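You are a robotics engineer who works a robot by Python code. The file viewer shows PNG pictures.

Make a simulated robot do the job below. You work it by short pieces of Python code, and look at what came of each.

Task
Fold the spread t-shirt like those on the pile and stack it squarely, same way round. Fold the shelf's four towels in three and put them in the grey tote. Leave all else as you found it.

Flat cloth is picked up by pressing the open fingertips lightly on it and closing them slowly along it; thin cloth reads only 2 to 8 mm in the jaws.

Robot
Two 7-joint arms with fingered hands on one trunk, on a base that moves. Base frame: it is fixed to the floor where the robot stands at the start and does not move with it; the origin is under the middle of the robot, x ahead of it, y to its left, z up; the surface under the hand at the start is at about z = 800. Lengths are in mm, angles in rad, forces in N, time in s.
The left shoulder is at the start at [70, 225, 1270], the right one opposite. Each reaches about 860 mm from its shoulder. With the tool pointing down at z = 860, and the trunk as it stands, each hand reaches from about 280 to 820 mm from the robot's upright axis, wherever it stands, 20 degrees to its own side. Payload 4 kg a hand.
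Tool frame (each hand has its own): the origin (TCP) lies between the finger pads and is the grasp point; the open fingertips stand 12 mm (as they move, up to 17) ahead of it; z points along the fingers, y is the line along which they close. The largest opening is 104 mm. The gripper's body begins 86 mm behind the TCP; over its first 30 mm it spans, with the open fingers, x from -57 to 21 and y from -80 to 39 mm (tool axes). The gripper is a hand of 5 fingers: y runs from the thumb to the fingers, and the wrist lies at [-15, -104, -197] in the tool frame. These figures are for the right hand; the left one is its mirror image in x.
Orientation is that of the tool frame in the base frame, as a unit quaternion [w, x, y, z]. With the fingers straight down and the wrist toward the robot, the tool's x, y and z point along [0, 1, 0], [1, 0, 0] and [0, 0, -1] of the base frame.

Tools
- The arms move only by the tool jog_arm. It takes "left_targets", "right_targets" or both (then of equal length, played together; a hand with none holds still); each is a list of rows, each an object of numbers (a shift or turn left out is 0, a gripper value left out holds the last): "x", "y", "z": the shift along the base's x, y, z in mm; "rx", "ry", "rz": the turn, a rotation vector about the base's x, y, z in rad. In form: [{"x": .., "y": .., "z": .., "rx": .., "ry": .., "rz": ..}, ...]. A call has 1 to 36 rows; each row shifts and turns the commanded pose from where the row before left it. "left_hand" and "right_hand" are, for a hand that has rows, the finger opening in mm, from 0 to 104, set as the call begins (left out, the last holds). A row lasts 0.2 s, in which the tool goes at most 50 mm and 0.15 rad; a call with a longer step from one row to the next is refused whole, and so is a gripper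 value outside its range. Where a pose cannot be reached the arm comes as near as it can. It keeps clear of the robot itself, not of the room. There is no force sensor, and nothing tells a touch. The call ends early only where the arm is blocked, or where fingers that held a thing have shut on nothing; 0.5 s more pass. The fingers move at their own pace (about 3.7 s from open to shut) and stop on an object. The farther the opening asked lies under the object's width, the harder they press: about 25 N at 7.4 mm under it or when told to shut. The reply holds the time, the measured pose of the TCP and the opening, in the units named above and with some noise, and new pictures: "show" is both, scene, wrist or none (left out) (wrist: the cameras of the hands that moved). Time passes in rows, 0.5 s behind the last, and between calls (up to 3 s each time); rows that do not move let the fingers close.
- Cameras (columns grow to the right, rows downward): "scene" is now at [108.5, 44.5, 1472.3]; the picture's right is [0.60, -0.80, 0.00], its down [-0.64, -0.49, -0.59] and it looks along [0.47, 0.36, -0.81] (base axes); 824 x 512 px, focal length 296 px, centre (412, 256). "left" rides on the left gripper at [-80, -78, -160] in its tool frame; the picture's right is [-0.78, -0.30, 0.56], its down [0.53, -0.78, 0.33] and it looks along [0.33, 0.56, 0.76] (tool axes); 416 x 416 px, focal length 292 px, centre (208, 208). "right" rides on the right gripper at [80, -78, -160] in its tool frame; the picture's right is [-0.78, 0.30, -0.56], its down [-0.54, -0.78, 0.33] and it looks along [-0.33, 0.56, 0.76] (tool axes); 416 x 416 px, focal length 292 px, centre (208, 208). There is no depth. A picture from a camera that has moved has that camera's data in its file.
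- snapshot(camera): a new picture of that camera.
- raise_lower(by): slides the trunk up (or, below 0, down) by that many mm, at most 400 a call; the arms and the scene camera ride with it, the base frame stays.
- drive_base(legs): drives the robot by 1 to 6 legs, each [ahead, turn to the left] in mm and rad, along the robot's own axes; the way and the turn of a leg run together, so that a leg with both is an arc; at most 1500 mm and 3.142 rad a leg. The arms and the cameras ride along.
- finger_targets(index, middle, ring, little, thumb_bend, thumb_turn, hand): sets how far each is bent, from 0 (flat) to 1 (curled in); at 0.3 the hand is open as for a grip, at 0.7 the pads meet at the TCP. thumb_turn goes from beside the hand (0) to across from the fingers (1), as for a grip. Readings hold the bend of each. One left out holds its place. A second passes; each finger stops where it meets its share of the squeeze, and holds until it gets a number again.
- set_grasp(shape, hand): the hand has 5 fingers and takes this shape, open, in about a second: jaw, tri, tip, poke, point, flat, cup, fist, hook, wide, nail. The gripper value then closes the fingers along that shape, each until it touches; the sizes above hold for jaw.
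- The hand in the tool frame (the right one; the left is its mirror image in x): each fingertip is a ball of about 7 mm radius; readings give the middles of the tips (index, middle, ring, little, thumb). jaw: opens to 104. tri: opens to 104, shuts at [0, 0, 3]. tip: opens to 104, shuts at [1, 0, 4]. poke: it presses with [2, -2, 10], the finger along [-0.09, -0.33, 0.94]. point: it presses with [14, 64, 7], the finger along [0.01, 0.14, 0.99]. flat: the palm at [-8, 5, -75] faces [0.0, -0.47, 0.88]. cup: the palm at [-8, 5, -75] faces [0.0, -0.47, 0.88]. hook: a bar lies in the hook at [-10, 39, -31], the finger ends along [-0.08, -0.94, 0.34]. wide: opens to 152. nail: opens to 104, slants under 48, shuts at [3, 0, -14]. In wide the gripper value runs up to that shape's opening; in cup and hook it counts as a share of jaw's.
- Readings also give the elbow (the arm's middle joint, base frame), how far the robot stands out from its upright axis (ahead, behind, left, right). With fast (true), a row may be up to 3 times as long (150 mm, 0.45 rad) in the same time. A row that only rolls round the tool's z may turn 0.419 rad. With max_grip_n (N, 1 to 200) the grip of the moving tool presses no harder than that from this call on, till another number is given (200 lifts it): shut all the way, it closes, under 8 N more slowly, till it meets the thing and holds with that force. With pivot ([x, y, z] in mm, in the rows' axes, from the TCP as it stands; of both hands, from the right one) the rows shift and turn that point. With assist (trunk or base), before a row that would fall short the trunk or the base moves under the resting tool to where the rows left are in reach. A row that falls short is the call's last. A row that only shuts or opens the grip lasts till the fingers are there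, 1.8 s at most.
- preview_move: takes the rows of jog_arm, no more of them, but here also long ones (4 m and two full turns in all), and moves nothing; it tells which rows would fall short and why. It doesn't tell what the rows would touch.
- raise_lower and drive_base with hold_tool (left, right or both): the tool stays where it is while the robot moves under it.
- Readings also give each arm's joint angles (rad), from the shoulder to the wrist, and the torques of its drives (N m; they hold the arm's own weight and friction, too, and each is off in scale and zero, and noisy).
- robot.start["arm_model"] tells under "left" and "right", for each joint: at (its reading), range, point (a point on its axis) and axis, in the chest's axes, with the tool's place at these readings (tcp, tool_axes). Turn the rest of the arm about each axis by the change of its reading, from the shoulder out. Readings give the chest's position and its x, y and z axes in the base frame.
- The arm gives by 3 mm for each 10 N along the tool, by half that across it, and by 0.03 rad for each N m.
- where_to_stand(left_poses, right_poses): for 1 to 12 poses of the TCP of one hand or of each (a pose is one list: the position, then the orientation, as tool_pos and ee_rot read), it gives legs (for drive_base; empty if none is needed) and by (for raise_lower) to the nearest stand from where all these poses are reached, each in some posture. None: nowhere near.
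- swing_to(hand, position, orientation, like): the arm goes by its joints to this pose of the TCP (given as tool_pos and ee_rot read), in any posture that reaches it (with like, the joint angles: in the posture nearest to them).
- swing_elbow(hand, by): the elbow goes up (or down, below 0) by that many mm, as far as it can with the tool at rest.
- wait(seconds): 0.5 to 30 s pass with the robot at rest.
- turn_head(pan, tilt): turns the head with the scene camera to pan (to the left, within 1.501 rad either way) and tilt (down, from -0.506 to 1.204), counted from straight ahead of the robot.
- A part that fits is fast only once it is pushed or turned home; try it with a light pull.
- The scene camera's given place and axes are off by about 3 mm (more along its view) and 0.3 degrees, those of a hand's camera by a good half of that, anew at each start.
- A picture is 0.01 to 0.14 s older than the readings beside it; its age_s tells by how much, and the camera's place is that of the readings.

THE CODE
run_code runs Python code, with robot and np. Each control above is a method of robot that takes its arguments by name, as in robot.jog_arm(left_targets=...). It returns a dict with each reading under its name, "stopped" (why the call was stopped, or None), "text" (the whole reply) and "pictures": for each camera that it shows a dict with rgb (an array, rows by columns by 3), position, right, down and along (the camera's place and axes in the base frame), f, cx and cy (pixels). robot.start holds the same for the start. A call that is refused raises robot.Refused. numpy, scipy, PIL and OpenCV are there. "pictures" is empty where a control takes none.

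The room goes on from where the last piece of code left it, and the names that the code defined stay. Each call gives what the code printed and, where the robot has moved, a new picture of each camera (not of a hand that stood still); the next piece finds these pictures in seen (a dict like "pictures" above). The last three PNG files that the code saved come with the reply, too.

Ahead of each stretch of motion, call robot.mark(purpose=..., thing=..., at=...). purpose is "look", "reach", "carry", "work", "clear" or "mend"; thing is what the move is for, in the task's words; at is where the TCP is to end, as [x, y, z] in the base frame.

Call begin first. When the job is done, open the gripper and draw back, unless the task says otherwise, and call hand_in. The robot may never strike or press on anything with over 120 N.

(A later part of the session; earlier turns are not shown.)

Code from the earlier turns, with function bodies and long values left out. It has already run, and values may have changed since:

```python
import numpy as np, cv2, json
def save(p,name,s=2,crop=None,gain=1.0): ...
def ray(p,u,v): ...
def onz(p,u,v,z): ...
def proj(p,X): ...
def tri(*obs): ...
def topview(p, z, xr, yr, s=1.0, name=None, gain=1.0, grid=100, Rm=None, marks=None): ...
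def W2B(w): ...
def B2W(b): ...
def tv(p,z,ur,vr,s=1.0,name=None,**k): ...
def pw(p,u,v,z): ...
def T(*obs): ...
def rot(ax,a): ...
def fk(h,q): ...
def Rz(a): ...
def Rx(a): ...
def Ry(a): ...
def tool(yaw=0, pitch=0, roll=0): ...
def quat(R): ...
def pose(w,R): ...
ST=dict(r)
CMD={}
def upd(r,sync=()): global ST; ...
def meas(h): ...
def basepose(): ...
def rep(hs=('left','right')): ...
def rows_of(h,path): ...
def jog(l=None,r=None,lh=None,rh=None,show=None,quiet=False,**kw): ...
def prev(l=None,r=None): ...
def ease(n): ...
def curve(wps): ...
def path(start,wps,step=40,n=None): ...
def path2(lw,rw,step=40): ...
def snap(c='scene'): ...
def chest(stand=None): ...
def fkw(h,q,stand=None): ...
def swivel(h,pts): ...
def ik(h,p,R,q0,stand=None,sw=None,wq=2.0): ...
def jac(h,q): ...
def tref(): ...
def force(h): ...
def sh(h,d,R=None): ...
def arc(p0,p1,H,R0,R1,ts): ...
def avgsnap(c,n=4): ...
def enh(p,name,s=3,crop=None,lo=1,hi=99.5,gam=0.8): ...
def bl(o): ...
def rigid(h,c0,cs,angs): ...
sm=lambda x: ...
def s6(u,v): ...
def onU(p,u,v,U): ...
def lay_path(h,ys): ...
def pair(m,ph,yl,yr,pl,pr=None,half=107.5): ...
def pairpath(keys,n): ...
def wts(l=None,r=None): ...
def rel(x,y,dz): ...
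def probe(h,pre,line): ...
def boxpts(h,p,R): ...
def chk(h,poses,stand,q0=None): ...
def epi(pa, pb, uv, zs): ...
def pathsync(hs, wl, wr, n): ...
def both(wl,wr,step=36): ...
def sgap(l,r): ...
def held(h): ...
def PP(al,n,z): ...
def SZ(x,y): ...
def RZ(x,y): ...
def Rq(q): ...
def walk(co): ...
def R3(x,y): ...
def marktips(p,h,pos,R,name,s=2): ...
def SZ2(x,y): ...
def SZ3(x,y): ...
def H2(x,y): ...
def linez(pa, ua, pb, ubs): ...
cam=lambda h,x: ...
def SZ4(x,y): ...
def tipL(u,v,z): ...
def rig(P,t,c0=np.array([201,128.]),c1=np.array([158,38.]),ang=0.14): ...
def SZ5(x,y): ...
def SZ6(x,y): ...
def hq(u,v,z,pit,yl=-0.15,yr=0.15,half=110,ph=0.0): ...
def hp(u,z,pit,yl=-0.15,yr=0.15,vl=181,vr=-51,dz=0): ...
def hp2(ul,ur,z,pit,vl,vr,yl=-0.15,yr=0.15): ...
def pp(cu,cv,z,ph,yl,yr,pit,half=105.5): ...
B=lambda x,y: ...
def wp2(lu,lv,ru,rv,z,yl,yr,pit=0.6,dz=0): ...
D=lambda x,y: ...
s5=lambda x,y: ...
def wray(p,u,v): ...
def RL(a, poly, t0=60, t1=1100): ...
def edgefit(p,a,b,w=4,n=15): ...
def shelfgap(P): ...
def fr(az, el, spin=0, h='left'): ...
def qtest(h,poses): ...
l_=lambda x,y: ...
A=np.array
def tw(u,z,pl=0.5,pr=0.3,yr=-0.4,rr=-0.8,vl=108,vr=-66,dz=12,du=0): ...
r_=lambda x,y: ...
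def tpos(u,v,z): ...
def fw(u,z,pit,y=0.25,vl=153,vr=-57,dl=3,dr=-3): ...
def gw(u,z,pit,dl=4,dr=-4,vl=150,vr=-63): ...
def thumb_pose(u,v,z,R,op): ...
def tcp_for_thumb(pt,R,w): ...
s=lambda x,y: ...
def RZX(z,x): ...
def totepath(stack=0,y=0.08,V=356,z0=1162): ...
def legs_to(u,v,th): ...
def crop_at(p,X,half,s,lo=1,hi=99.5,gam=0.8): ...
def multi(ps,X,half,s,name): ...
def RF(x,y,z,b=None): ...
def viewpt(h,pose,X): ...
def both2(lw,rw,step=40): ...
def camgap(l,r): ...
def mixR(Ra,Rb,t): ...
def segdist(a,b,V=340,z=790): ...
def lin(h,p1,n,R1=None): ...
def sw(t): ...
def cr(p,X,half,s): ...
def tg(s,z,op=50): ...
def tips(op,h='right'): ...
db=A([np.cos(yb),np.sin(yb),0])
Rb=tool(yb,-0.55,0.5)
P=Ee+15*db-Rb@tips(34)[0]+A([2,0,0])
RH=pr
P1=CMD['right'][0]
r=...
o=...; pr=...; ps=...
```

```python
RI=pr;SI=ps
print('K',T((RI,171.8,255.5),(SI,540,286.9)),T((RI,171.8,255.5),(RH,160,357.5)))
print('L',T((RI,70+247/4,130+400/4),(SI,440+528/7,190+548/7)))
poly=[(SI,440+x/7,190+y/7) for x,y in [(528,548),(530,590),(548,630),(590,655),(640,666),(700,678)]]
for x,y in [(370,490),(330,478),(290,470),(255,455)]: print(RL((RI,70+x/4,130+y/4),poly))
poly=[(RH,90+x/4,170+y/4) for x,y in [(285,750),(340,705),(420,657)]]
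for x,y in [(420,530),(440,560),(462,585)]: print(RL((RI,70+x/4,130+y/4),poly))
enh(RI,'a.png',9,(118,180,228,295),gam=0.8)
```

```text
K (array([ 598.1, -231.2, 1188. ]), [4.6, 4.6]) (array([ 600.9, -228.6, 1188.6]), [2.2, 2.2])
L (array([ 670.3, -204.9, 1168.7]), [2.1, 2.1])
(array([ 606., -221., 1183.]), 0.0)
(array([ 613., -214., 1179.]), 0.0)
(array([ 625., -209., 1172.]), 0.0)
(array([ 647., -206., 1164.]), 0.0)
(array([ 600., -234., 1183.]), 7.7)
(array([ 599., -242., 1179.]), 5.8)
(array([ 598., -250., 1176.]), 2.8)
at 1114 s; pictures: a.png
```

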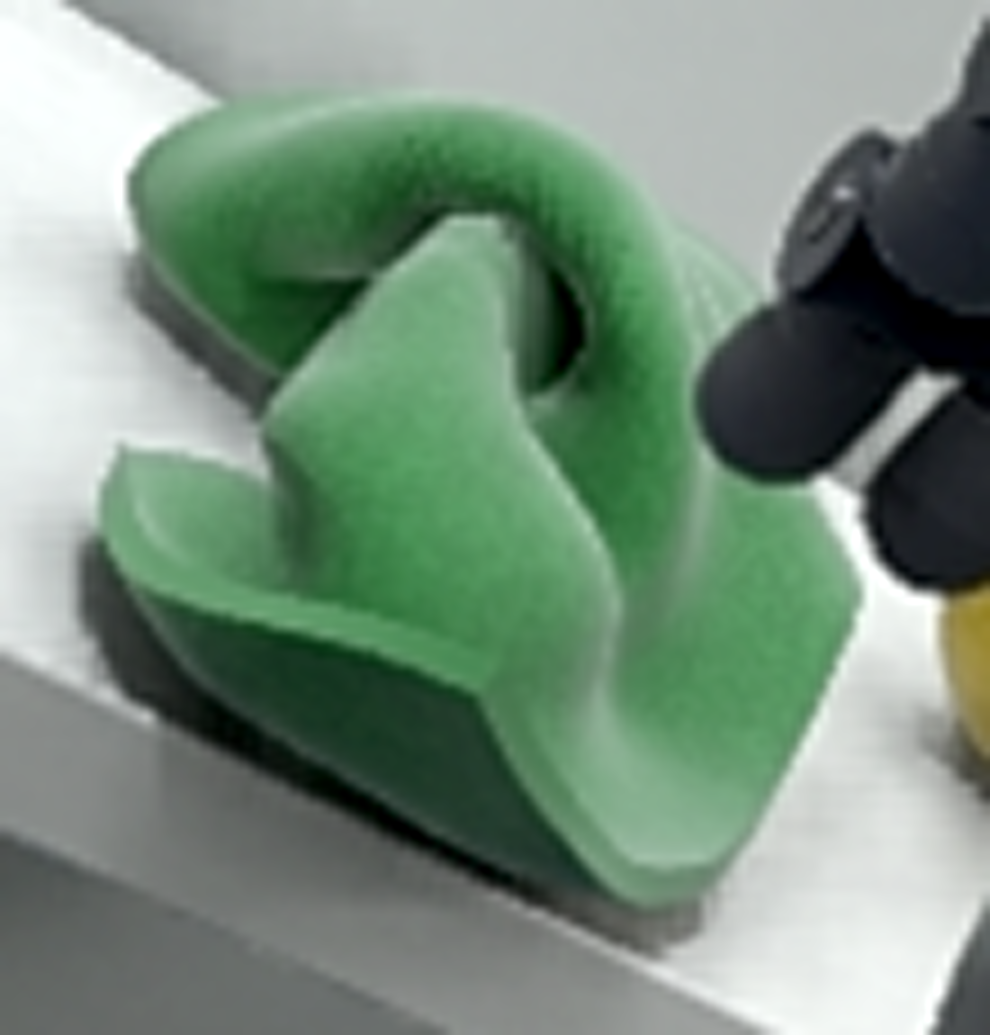

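```python
print(pw(RI,190.2,280.6,1162))
Rk=tool(0,0.96);Pk=A([622,-229,1175.]);zk=Rk[:,2]
r=path('right',[(Pk-42*zk,Rk),(Pk-15*zk,Rk),(Pk,Rk)],22)
robot.mark(purpose='reach',thing='corner of the green towel',at=list(W2B(Pk)))
o=jog(r=r,rh=34)
pr=avgsnap('right',4);enh(pr,'a.png',5,(110,180,300,370))
```

```text
[ 631.8 -277.3 1162. ]
t 1115.9 stop None base [5.327e+01 2.312e+01 2.000e-02] chest z 1438.8
  right [ 620.3 -228.4 1176.3] err [-1.7  0.6  1.3] [-0.002 -0.004  0.001] w 33.8 elb [ 102. -295. 1123.] q [-0.14  0.3  -0.04  2.06 -0.3  -0.34  0.56] tq [ 5.4  2.8  2.7  5.1 -0.2  1.  -0.1]
at 1116 s; pictures: scene, right, a.png
```

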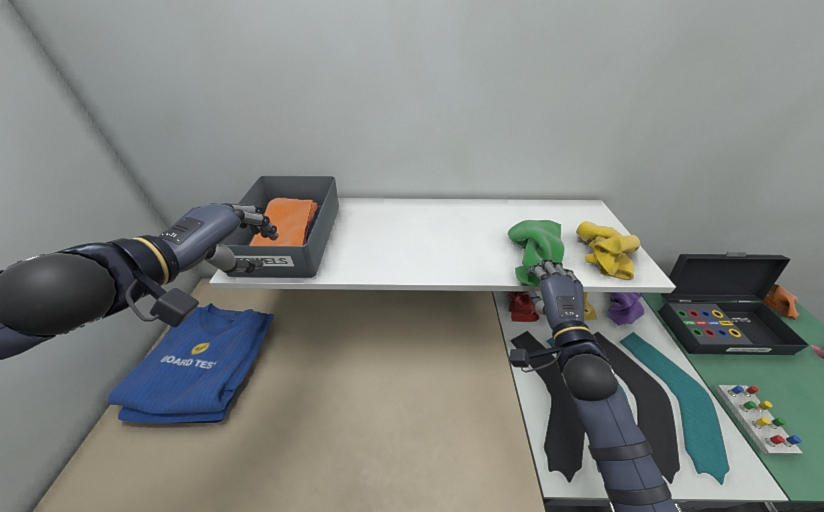

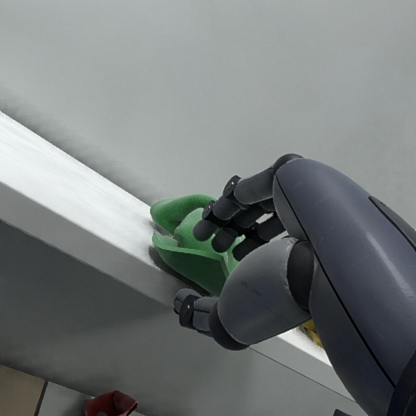

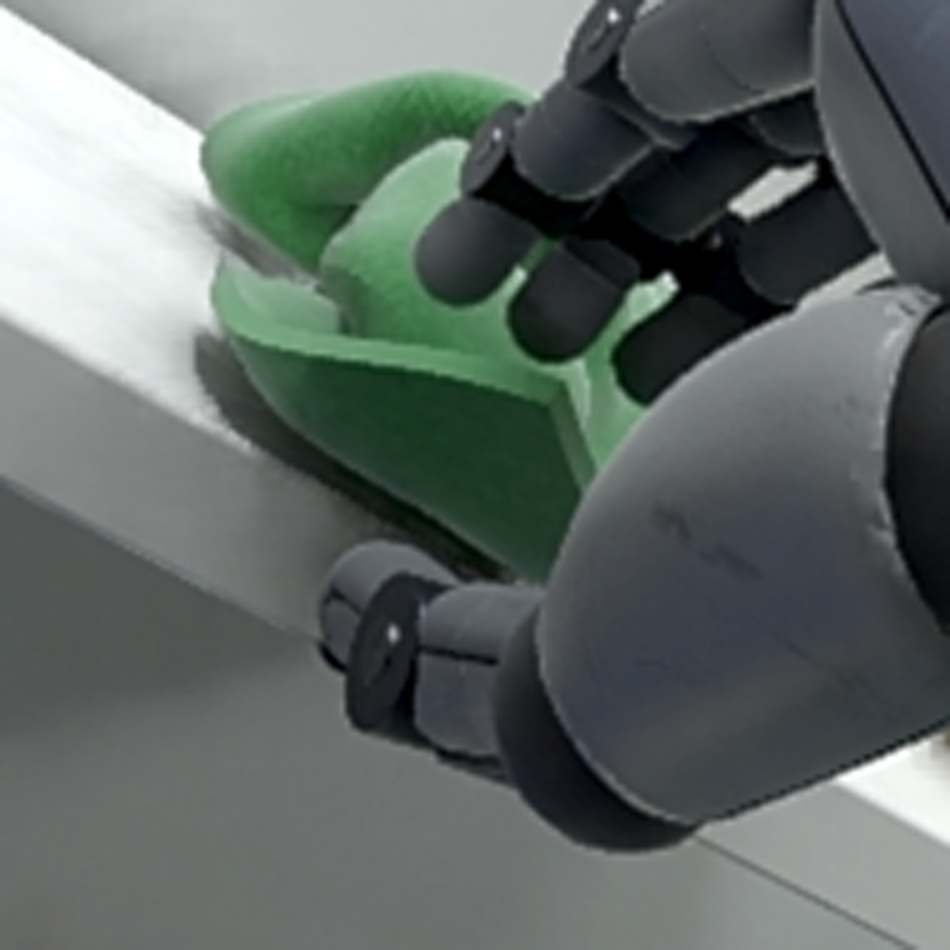

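```python
K,e=T((pr,220.6,259),(RI,171.8,255.5),(RH,160,357.5));P_,R_=meas('right');print(K,e,(R_.T@(K-P_)).round(1))
r=[(Pk+A([1,0,0]),Rk)]*6
o=jog(r=r,rh=0);print(np.array(ST['right_fingertips']).round(1))
pr=avgsnap('right',4);enh(pr,'a.png',5,(110,180,300,370))
```

```text
[ 601.  -228.5 1188. ] [1.1, 1.7, 2.7] [ -0.1  -1.4 -22.5]
t 1119.2 stop None base [5.327e+01 2.312e+01 2.000e-02] chest z 1438.8
  right [ 620.9 -228.7 1176. ] err [-2.1  0.3  1. ] [-0.002 -0.004  0.001] w 0.0 elb [ 103. -295. 1123.] q [-0.14  0.3  -0.04  2.06 -0.3  -0.34  0.56] tq [ 5.5  2.9  2.7  4.8 -0.2  1.1 -0. ]
[[  7.4   4.6   4. ]
 [-14.    2.    4.8]
 [-26.9  -1.2  -0.4]
 [-43.    2.  -11.9]
 [  0.1  -6.9   4.1]]
at 1119 s; pictures: scene, right, a.png
```

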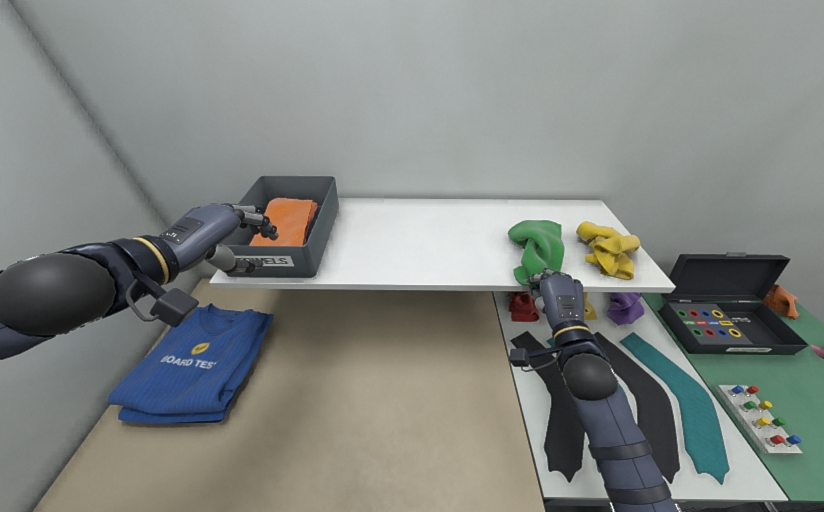

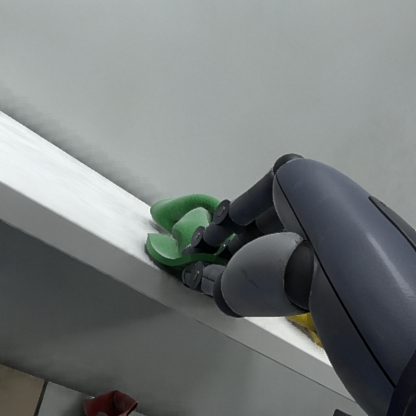

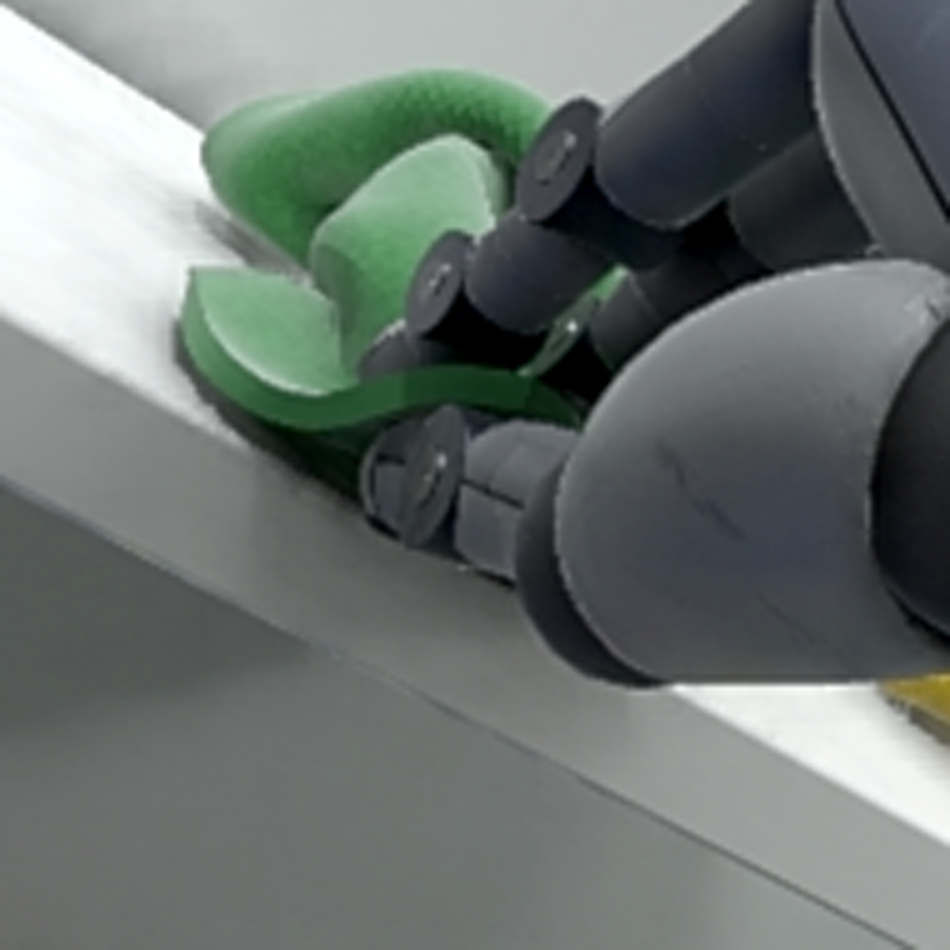

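```python
r=path('right',[(A([622,-210,1260.]),tool(0.05,0.8)),(A([625,-150,1380.]),tool(0.2,0.6)),(A([600,-100,1470.]),tool(0.35,0.45))],30)
print(len(r));o=prev(r=r)
if 'every row' in o['text']:
    robot.mark(purpose='carry',thing='green towel to the table',at=list(W2B([300,-80,1250])))
    o=jog(r=r);print(np.array(ST['right_fingertips'])[4])
    ps=avgsnap('scene',2);save(ps,'a.png',4,(380,80,640,340))
```

```text
12
every row is in reach
right fingertips at the last pose, as now bent (base frame): [[589.0, 150.0, 1470.0], [601.0, 134.0, 1468.0], [607.0, 120.0, 1471.0], [616.0, 107.0, 1483.0], [586.0, 137.0, 1465.0]]
t 1122.1 stop None base [5.327e+01 2.312e+01 2.000e-02] chest z 1438.4
  right [ 597.3  -99.8 1471.4] err [-2.7  0.2  1.4] [ 0.001 -0.003 -0.004] w 0.0 elb [ 411. -327. 1333.] q [ 1.15  0.43 -0.37  2.12  0.73 -1.81  0.5 ] tq [11.1  0.5  5.   0.8 -0.5  1.2 -0.1]
[-0.2 -6.6  2.3]
at 1123 s; pictures: scene, right, a.png
```

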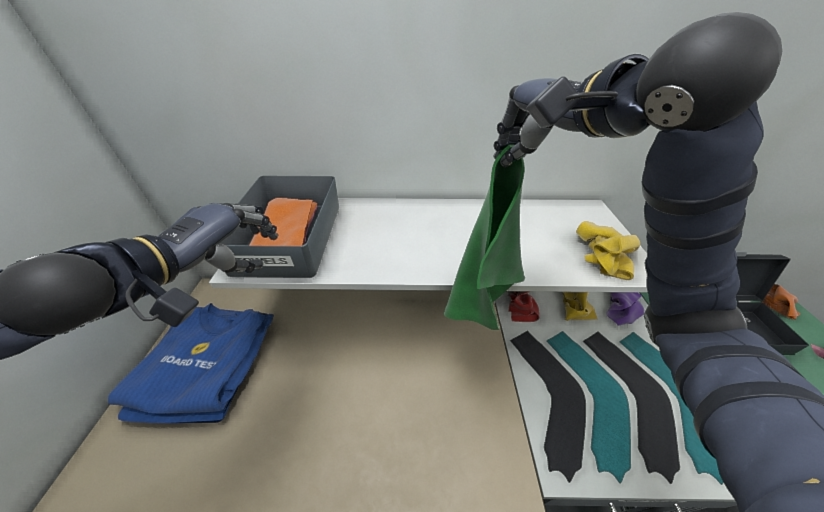

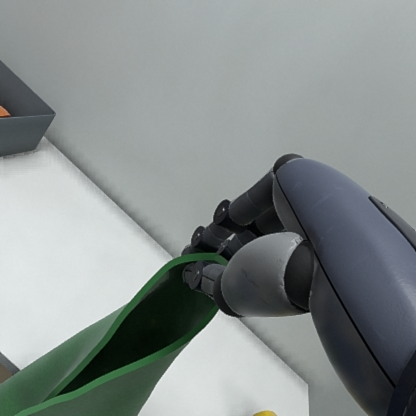

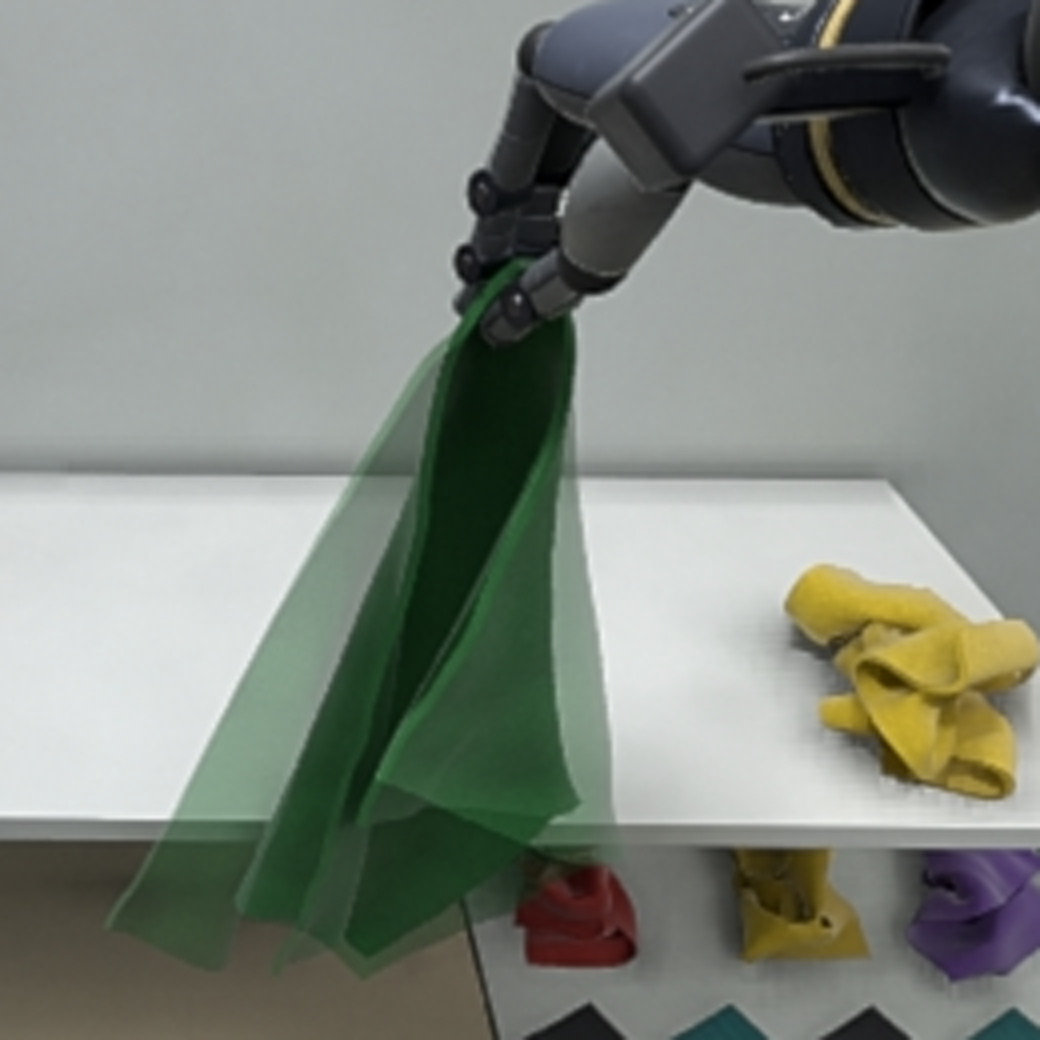

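```python
ps=avgsnap('scene',3);save(ps,'a.png',4,(380,100,620,350));SJ=ps
stand=(-207,22,0.01,1239)
def qrun(h,poses,q0,stand=None,every=4):
    q=np.array(q0,float);mx=0
    for i,(p_,R_) in enumerate(poses):
        q,e,pts=ik(h,A(p_,float),R_,q,stand);mx=max(mx,e)
        if i%every==0 or i==len(poses)-1: print(A(p_).round(),round(e,1),q.round(2),'elb',np.round(pts[3]))
    return q,mx
s0=(A([337,-102,1270.]),tool(0.35,0.45))
wp=[(A([330,-80,1240.]),tool(-0.3,0.0)),(A([320,-80,1210.]),tool(-1.1,-0.5)),(A([300,-80,1190.]),tool(-1.9,-0.64)),(A([265,-70,1186.]),tool(-2.5,-0.64)),(A([190,-70,1150.]),tool(-2.6,-0.64)),(A([184,-70,1078.]),tool(-2.6,-0.64)),(A([300,-70,985.]),tool(-2.6,-0.6)),(A([470,-70,900.]),tool(-2.6,-0.5)),(A([400,-70,890.]),tool(-2.5,-0.7)),(A([315,-70,835.]),tool(-2.4,-0.9))]
pth=path(s0,wp,30);print(len(pth))
q,mx=qrun('right',pth,ST['right_joint angles'],stand);print(mx)
```

```text
70
[ 337. -101. 1269.] 0.0 [ 1.16  0.42 -0.39  2.11  0.71 -1.83  0.52] elb [ 153. -328. 1134.]
[ 334.  -90. 1258.] 0.0 [ 1.31  0.4  -0.59  2.02  0.69 -2.01  0.81] elb [ 168. -318. 1175.]
[ 332.  -82. 1246.] 0.0 [ 1.6   0.48 -0.97  1.88  0.97 -2.01  1.23] elb [ 166. -338. 1260.]
[ 329.  -80. 1236.] 0.0 [ 1.78  0.47 -1.2   1.73  1.21 -2.01  1.51] elb [ 161. -333. 1308.]
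[ 326.  -80. 1225.] 0.0 [ 1.83  0.47 -1.29  1.63  1.39 -2.01  1.75] elb [ 158. -332. 1322.]
[ 323.  -80. 1216.] 0.0 [ 1.84  0.47 -1.34  1.54  1.56 -2.01  1.98] elb [ 157. -333. 1325.]
[ 318.  -80. 1207.] 0.0 [ 1.83  0.5  -1.34  1.51  1.68 -2.    2.24] elb [ 155. -340. 1319.]
[ 312.  -80. 1198.] 0.0 [ 1.8   0.54 -1.34  1.58  1.73 -1.98  2.59] elb [ 151. -352. 1311.]
[ 304.  -80. 1192.] 0.0 [ 1.79  0.58 -1.33  1.66  1.79 -1.93  2.94] elb [ 146. -364. 1306.]
[ 293.  -78. 1189.] 0.0 [ 2.47  0.46 -2.25  1.73  2.33 -1.34  3.  ] elb [  65. -332. 1468.]
[ 275.  -71. 1187.] 25.7 [ 2.7   0.22 -2.57  1.76  2.72 -1.16  3.  ] elb [  20. -262. 1525.]
[ 200.  -70. 1161.] 110.5 [ 2.82  0.19 -2.57  1.96  2.86 -1.09  3.  ] elb [ -16. -254. 1543.]
[ 185.  -70. 1071.] 155.9 [ 2.69  0.13 -2.57  2.07  2.86 -0.86  3.  ] elb [  24. -231. 1527.]
[ 263.  -70. 1006.] 138.8 [ 2.23  0.29 -2.57  1.68  2.59 -0.96  3.  ] elb [ 128. -284. 1422.]
[366. -70. 952.] 87.2 [ 1.96  0.15 -2.57  1.25  2.55 -1.05  3.  ] elb [ 175. -240. 1347.]
[463. -70. 907.] 15.5 [ 1.64 -0.06 -2.57  0.62  2.5  -1.28  3.  ] elb [ 194. -170. 1246.]
[401. -70. 890.] 52.3 [ 1.82  0.16 -2.57  1.21  2.43 -0.83  3.  ] elb [ 187. -241. 1303.]
[321. -70. 841.] 88.8 [ 1.77  0.36 -2.57  1.55  2.21 -0.44  3.  ] elb [ 176. -305. 1283.]
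[315. -70. 835.] 91.5 [ 1.75  0.37 -2.57  1.56  2.18 -0.41  3.  ] elb [ 176. -309. 1278.]
164.90934669801345
at 1127 s; pictures: a.png
```

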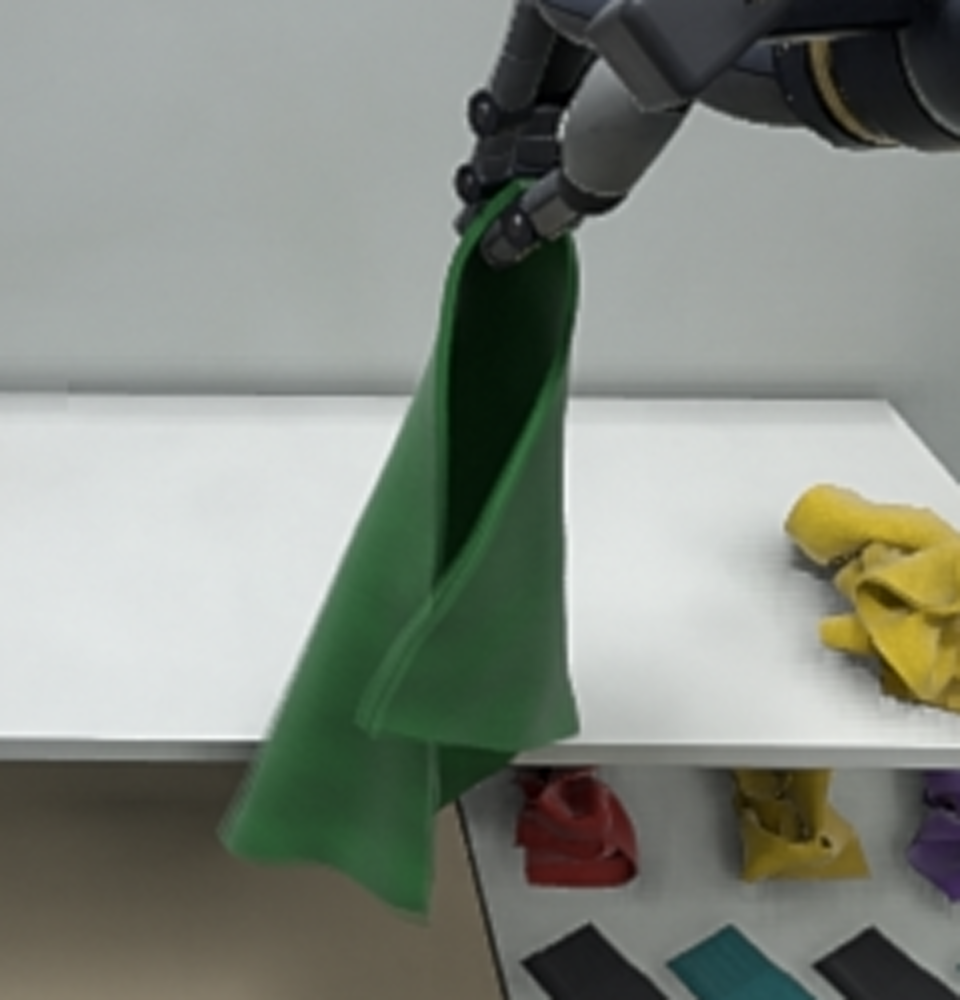

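```python
def S_(az,el,sp): return fr(az,el,sp,'right')
for sp in (1.2,1.57):
    wp=[(A([320,-90,1230.]),S_(0.7,0.6,-0.5)),(A([300,-80,1200.]),S_(0.8,0.4,0.5)),(A([265,-70,1186.]),S_(0.9,0.35,sp)),(A([190,-70,1150.]),S_(1.0,0.35,sp)),(A([184,-70,1078.]),S_(1.0,0.4,sp)),(A([300,-70,985.]),S_(0.95,0.5,sp)),(A([470,-70,900.]),S_(0.9,0.7,sp)),(A([400,-70,890.]),S_(0.85,0.6,sp)),(A([315,-70,835.]),S_(0.8,0.6,sp))]
    pth=path(s0,wp,30);print(len(pth))
    q,mx=qrun('right',pth,ST['right_joint angles'],stand,5);print(mx)
```

```text
63
[ 337. -102. 1269.] 0.0 [ 1.14  0.43 -0.37  2.12  0.72 -1.8   0.52] elb [ 150. -330. 1129.]
[ 331.  -97. 1253.] 0.0 [ 0.96  0.38 -0.31  2.27  0.52 -1.76  0.8 ] elb [ 130. -317. 1078.]
[ 324.  -92. 1238.] 0.0 [ 0.78  0.3  -0.3   2.39  0.26 -1.72  1.07] elb [ 104. -291. 1028.]
[ 317.  -88. 1224.] 0.0 [ 0.69  0.16 -0.31  2.44  0.03 -1.79  1.31] elb [  88. -247.  999.]
[ 310.  -85. 1212.] 0.0 [ 0.69  0.01 -0.28  2.43 -0.07 -1.98  1.52] elb [  90. -197.  996.]
[ 301.  -81. 1201.] 13.9 [ 0.61 -0.4  -0.12  2.41 -0.39 -2.01  1.41] elb [  52.  -69. 1001.]
[ 289.  -74. 1195.] 80.5 [ 0.52 -0.4  -0.11  2.39 -0.29 -2.01  1.75] elb [ 31. -70. 985.]
[ 259.  -70. 1184.] 139.5 [ 0.36 -0.4  -0.11  2.45 -0.12 -2.01  2.06] elb [-10. -70. 963.]
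[ 184.  -70. 1096.] 107.5 [ 0.1  -0.4  -0.13  2.51 -0.09 -2.01  1.91] elb [-86. -71. 940.]
[ 260.  -70. 1008.] 19.3 [ 0.17 -0.4  -0.01  2.34 -0.15 -2.01  1.83] elb [-66. -73. 943.]
[392. -70. 940.] 0.0 [ 0.45 -0.34  0.09  1.76 -0.2  -1.79  1.88] elb [ 18. -93. 967.]
[461. -70. 897.] 0.0 [ 0.62 -0.29  0.11  1.36 -0.24 -1.61  1.97] elb [  65. -108.  993.]
[336. -70. 855.] 0.0 [ 0.16 -0.37  0.04  1.85 -0.25 -1.58  1.96] elb [-68. -83. 938.]
[315. -70. 835.] 0.0 [ 0.07 -0.38  0.03  1.88 -0.26 -1.53  1.97] elb [-96. -81. 934.]
149.4691985002295
68
[ 337. -102. 1269.] 0.0 [ 1.14  0.43 -0.37  2.12  0.72 -1.8   0.52] elb [ 150. -330. 1129.]
[ 331.  -97. 1253.] 0.0 [ 0.96  0.38 -0.31  2.27  0.52 -1.76  0.8 ] elb [ 130. -317. 1078.]
[ 324.  -92. 1238.] 0.0 [ 0.78  0.3  -0.3   2.39  0.26 -1.72  1.07] elb [ 104. -291. 1028.]
[ 317.  -88. 1224.] 0.0 [ 0.69  0.16 -0.31  2.44  0.03 -1.79  1.31] elb [  88. -248.  999.]
[ 310.  -84. 1211.] 0.0 [ 0.69  0.01 -0.28  2.43 -0.07 -1.98  1.52] elb [  89. -197.  996.]
[ 301.  -81. 1201.] 13.4 [ 0.61 -0.4  -0.12  2.41 -0.39 -2.01  1.41] elb [  52.  -69. 1001.]
[ 293.  -76. 1196.] 80.1 [ 0.53 -0.4  -0.11  2.37 -0.31 -2.01  1.74] elb [ 35. -70. 988.]
[ 283.  -72. 1193.] 144.2 [ 0.47 -0.4  -0.08  2.34 -0.15 -2.01  2.09] elb [ 18. -70. 977.]
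[ 259.  -70. 1184.] 107.1 [ 0.71  0.37 -0.15  2.21  1.1  -2.01  3.  ] elb [  83. -317. 1018.]
[ 184.  -70. 1095.] 70.7 [ 0.33  0.38 -0.12  2.51  1.03 -2.01  3.  ] elb [ -14. -322.  955.]
[ 260.  -70. 1007.] 0.0 [ 0.43  0.33 -0.32  2.24  0.8  -2.    3.  ] elb [  14. -301.  961.]
[392. -70. 940.] 0.0 [ 0.65  0.26 -0.44  1.64  0.67 -1.79  2.79] elb [  74. -277.  994.]
[461. -70. 897.] 0.0 [ 0.81  0.17 -0.51  1.21  0.6  -1.64  2.7 ] elb [ 114. -246. 1026.]
[336. -70. 855.] 0.0 [ 0.39  0.29 -0.48  1.77  0.54 -1.65  2.92] elb [   3. -286.  950.]
[315. -70. 835.] 0.0 [ 0.31  0.3  -0.49  1.81  0.5  -1.61  2.94] elb [ -20. -291.  942.]
175.7665785462798
at 1127 s; pictures: none, as the robot has not moved
```

```python
q00=np.array([0.43,0.33,-0.32,2.24,0.8,-1.8,2.8])
for U in (165,200):
  for dz in (-180,-260,-340):
    out=[]
    for az,el,sp in [(0.6,0.1,1.4),(0.9,0.1,1.4),(0.6,0.35,1.4),(0.9,0.35,1.4),(0.9,0.35,1.2),(0.6,-0.1,1.4)]:
        q,e,pts=ik('right',A([U,-70,1239.+dz]),S_(az,el,sp),q00,stand)
        out.append((round(e),round(q[3],2),round(q[5],2),round(q[6],2)))
    print(U,dz,[tuple(float(v) for v in x) for x in out])
```

```text
165 -180 [(100.0, 2.51, -1.8, 3.0), (81.0, 2.51, -1.78, 2.68), (82.0, 2.51, -2.01, 3.0), (65.0, 2.51, -2.01, 3.0), (78.0, 2.51, -2.01, 3.0), (100.0, 2.51, -1.05, 2.44)]
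165 -260 [(45.0, 2.51, -1.23, 2.9), (30.0, 2.51, -1.34, 2.57), (44.0, 2.51, -1.87, 3.0), (34.0, 2.51, -1.76, 2.86), (43.0, 2.51, -1.65, 2.77), (25.0, 2.51, -0.88, 2.61)]
165 -340 [(0.0, 2.43, -1.01, 2.89), (0.0, 2.39, -1.04, 2.57), (0.0, 2.47, -1.5, 3.0), (0.0, 2.45, -1.43, 2.82), (0.0, 2.46, -1.33, 2.79), (0.0, 2.34, -0.66, 2.6)]
200 -180 [(65.0, 2.51, -1.79, 3.0), (40.0, 2.51, -1.74, 2.78), (60.0, 2.51, -2.01, 3.0), (26.0, 2.51, -2.01, 3.0), (38.0, 2.51, -2.01, 2.93), (64.0, 2.51, -1.24, 2.75)]
200 -260 [(16.0, 2.51, -1.36, 2.99), (0.0, 2.5, -1.38, 2.71), (10.0, 2.51, -1.87, 3.0), (0.0, 2.5, -1.75, 2.92), (8.0, 2.51, -1.66, 2.82), (1.0, 2.51, -1.01, 2.81)]
200 -340 [(0.0, 2.37, -1.07, 2.9), (0.0, 2.32, -1.09, 2.58), (0.0, 2.39, -1.52, 3.0), (0.0, 2.36, -1.45, 2.81), (0.0, 2.38, -1.36, 2.76), (0.0, 2.29, -0.73, 2.65)]
at 1127 s; pictures: none, as the robot has not moved
```

```python
o=robot.drive_base(legs=[[-260.0,0.0]]);upd(o,('left','right'));rep()
ps=avgsnap('scene',2);pl=avgsnap('left',2);save(ps,'a.png',4,(380,100,620,350));enh(pl,'b.png',2)
```

```text
t 1130.4 stop None base [-2.105e+02  2.505e+01  1.000e-02] chest z 1438.5
  left [ 274.4  266.8 1341.5] err [0. 0. 0.] [0. 0. 0.] w 33.6 elb [-116.  577. 1435.] q [ 1.18  1.54 -1.15  2.44  0.62 -0.64  1.04] tq [ 6.3  4.   5.9  0.  -0.7  0.6  0. ]
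  right [ 333.9 -103.2 1471.4] err [0. 0. 0.] [0. 0. 0.] w 0.0 elb [ 147. -330. 1332.] q [ 1.15  0.43 -0.37  2.12  0.72 -1.81  0.5 ] tq [11.5  0.7  4.7  0.7 -0.5  1.1 -0. ]
at 1132 s; pictures: scene, right, left, a.png, b.png
```

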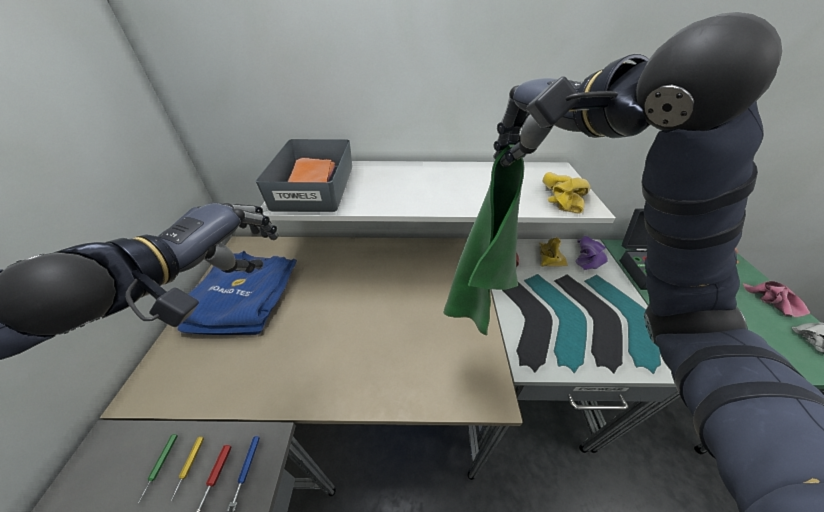

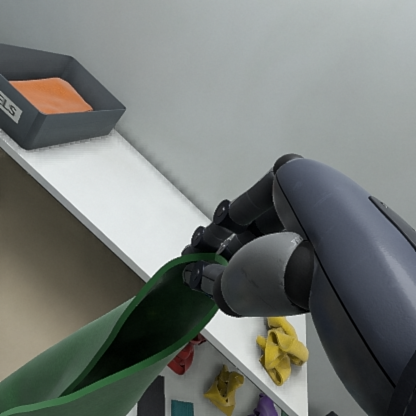

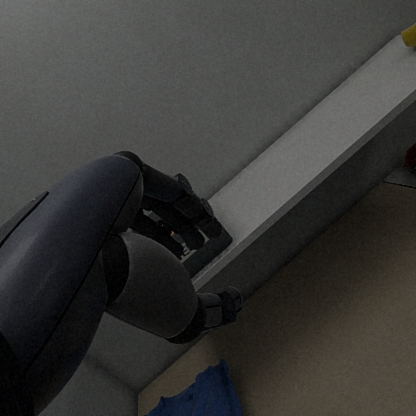

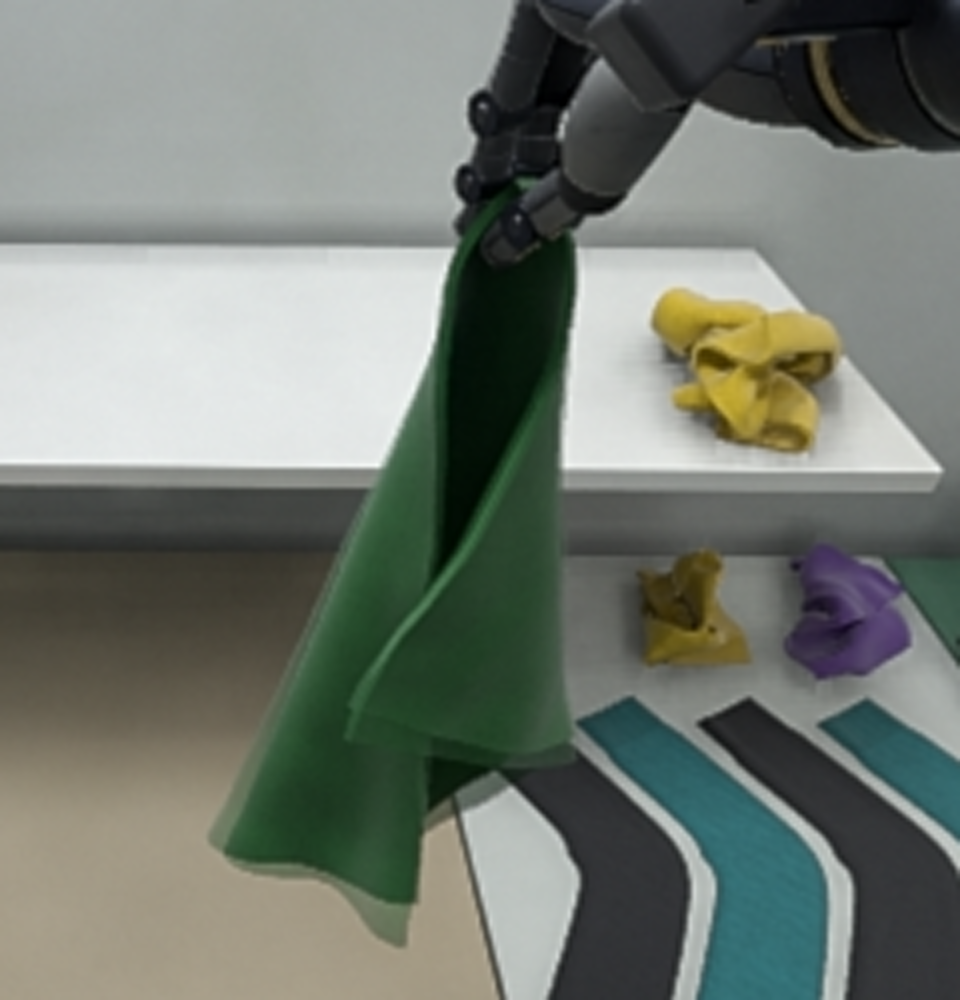

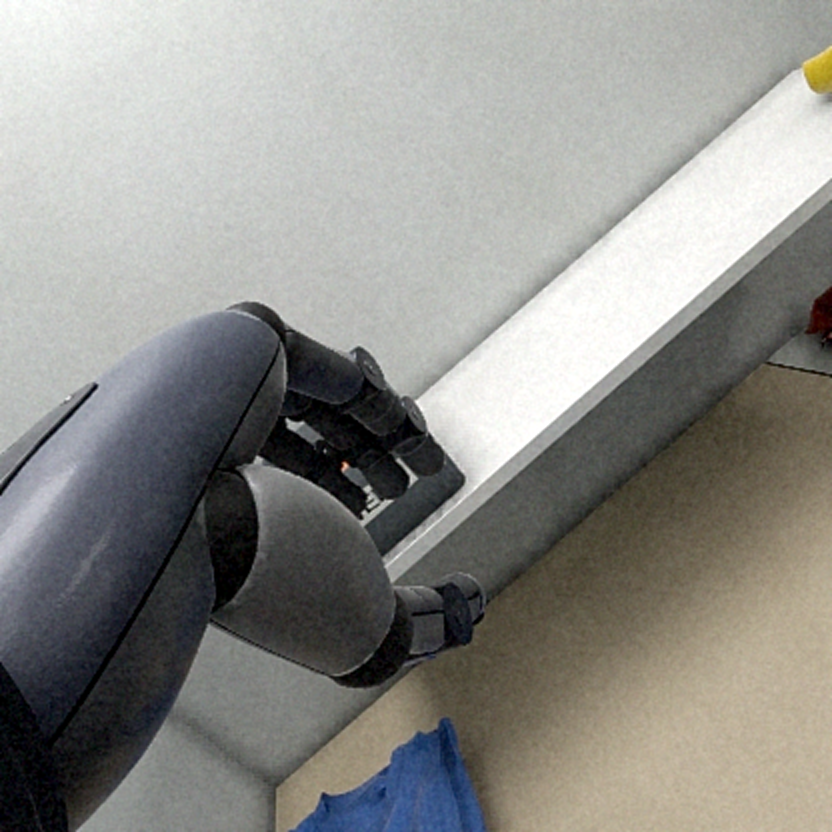

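```python
Pr=meas('right')[0];o_,d=wray(ps,468.5,282)
for t in (440,470,500,530,560):
    X=o_+d*t;print(t,(X-Pr).round(),np.linalg.norm(X-Pr).round())
rw=[(A([300,-60,1310.]),tool(0.35,0.45))]
lw=[(A([270,200,1220.]),mixR(CMD['left'][1],fr(-1.3,0.1,0,'left'),0.55)),(A([235,85,1110.]),fr(-1.3,0.1,0,'left'))]
l,r=both2(lw,rw,30);print(len(l),camgap(l,r));o=prev(l,r)
if 'every row' in o['text']:
    robot.mark(purpose='reach',thing='second corner of the green towel',at=list(W2B([255,-45,1115])))
    o=jog(l=l,r=r,lh=36);o=robot.wait(seconds=2.0);upd(o)
    ps=avgsnap('scene',2);pl=avgsnap('left',3);pr=avgsnap('right',2);save(ps,'a.png',5,(330,200,540,420));enh(pl,'b.png',2);save(pr,'c.png',2)
```

```text
440 [-121.   48. -137.] 189.0
470 [-102.   42. -158.] 193.0
500 [ -82.   37. -180.] 201.0
530 [ -62.   32. -202.] 214.0
560 [ -42.   26. -224.] 229.0
17 325
every row is in reach
left fingertips at the last pose, as now bent (base frame): [[206.0, 181.0, 1115.0], [205.0, 183.0, 1098.0], [202.0, 188.0, 1083.0], [195.0, 199.0, 1069.0], [167.0, 152.0, 1109.0]]
right fingertips at the last pose, as now bent (base frame): [[299.0, 71.0, 1308.0], [311.0, 56.0, 1307.0], [317.0, 42.0, 1310.0], [326.0, 29.0, 1322.0], [297.0, 60.0, 1305.0]]
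t 1138.8 stop None base [-2.1037e+02  2.5100e+01  1.0000e-02] chest z 1438.9
  left [ 236.2   85.4 1109.4] err [ 1.2  0.4 -0.6] [-0.    -0.001 -0.   ] w 35.2 elb [-170.  423. 1160.] q [-0.15  0.59 -0.54  1.94 -0.64  0.02  2.56] tq [ 4.8  4.3  2.5  7.3 -0.1  0.5 -0. ]
  right [ 300.9  -58.8 1310. ] err [0.9 1.2 0. ] [0.002 0.001 0.001] w 0.0 elb [  70. -353. 1231.] q [ 0.73  0.52 -0.61  2.36  0.4  -1.54  0.66] tq [ 9.2  1.3  5.2  1.9 -0.7  1.1 -0.1]
at 1141 s; pictures: scene, right, left, a.png, b.png, c.png
```

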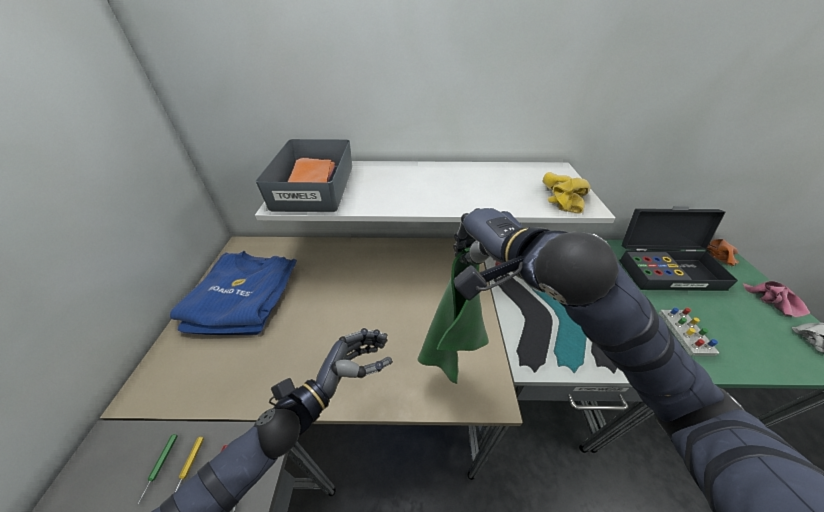

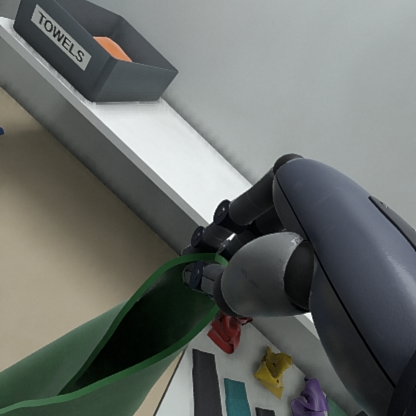

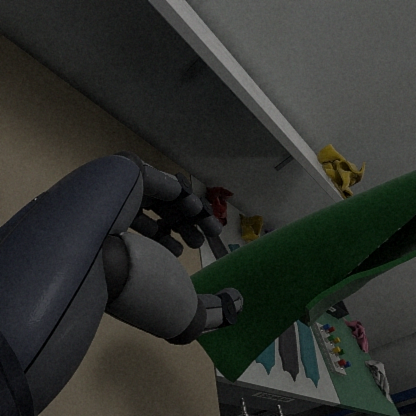

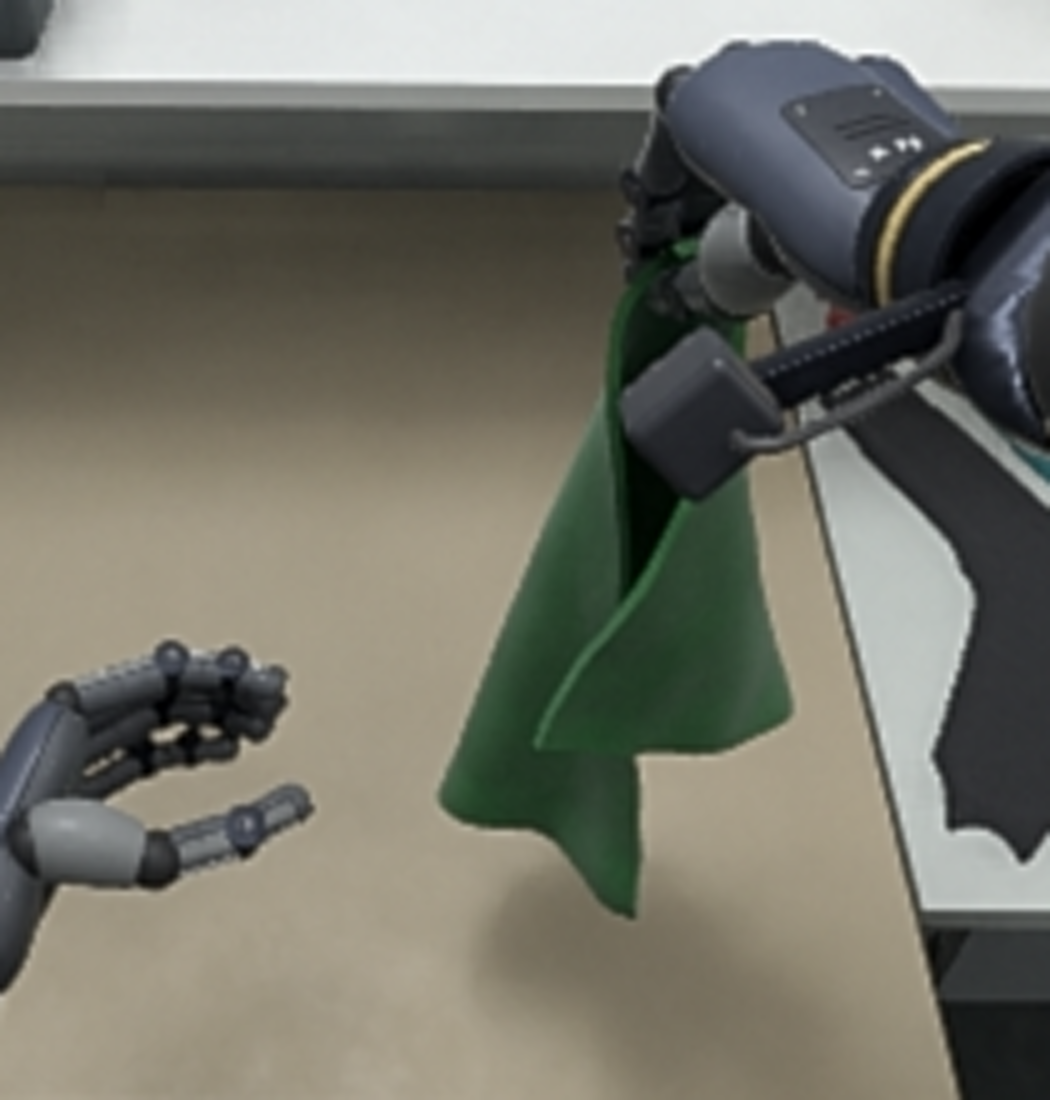

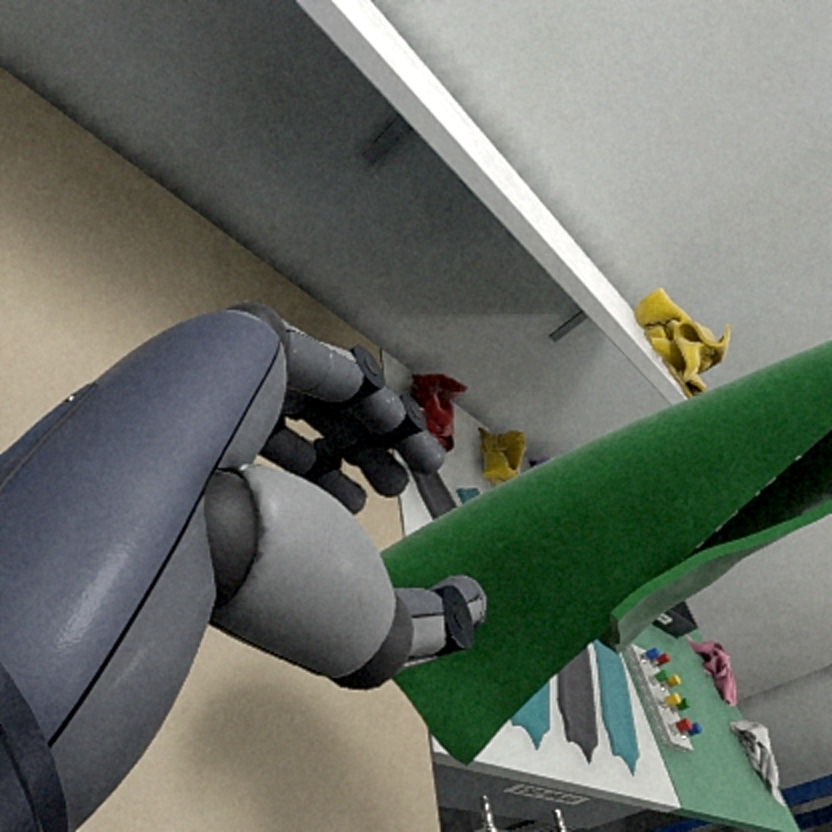

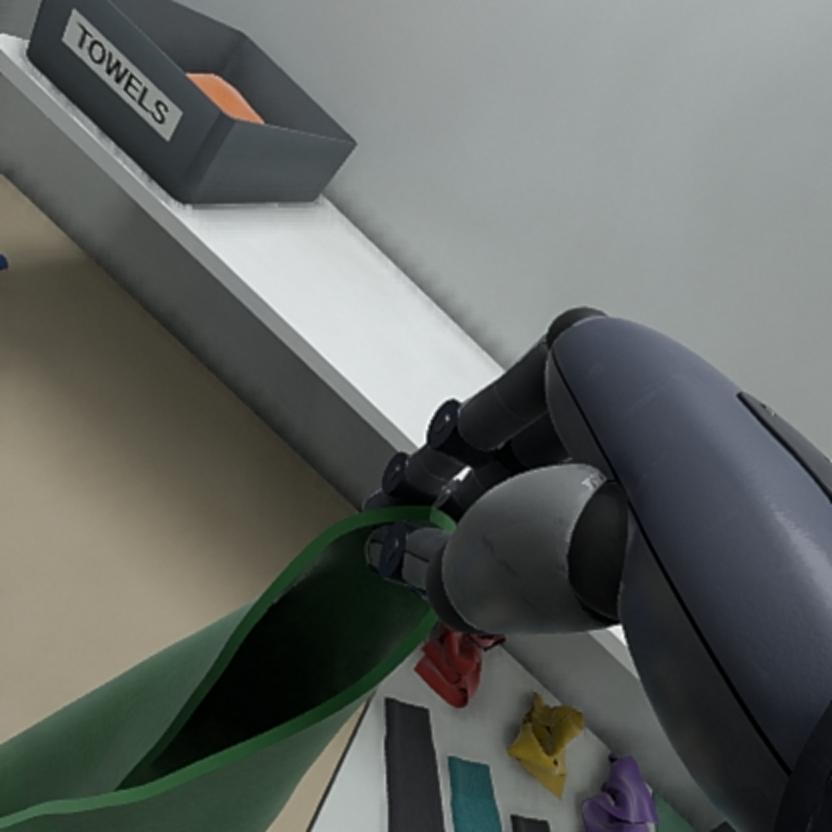

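```python
pl=avgsnap('left',3);ps=avgsnap('scene',3);enh(pl,'a.png',8,(285,250,400,345),gam=0.6);enh(ps,'b.png',12,(425,300,500,365),gam=0.7)
```

```text
at 1141 s; pictures: a.png, b.png
```

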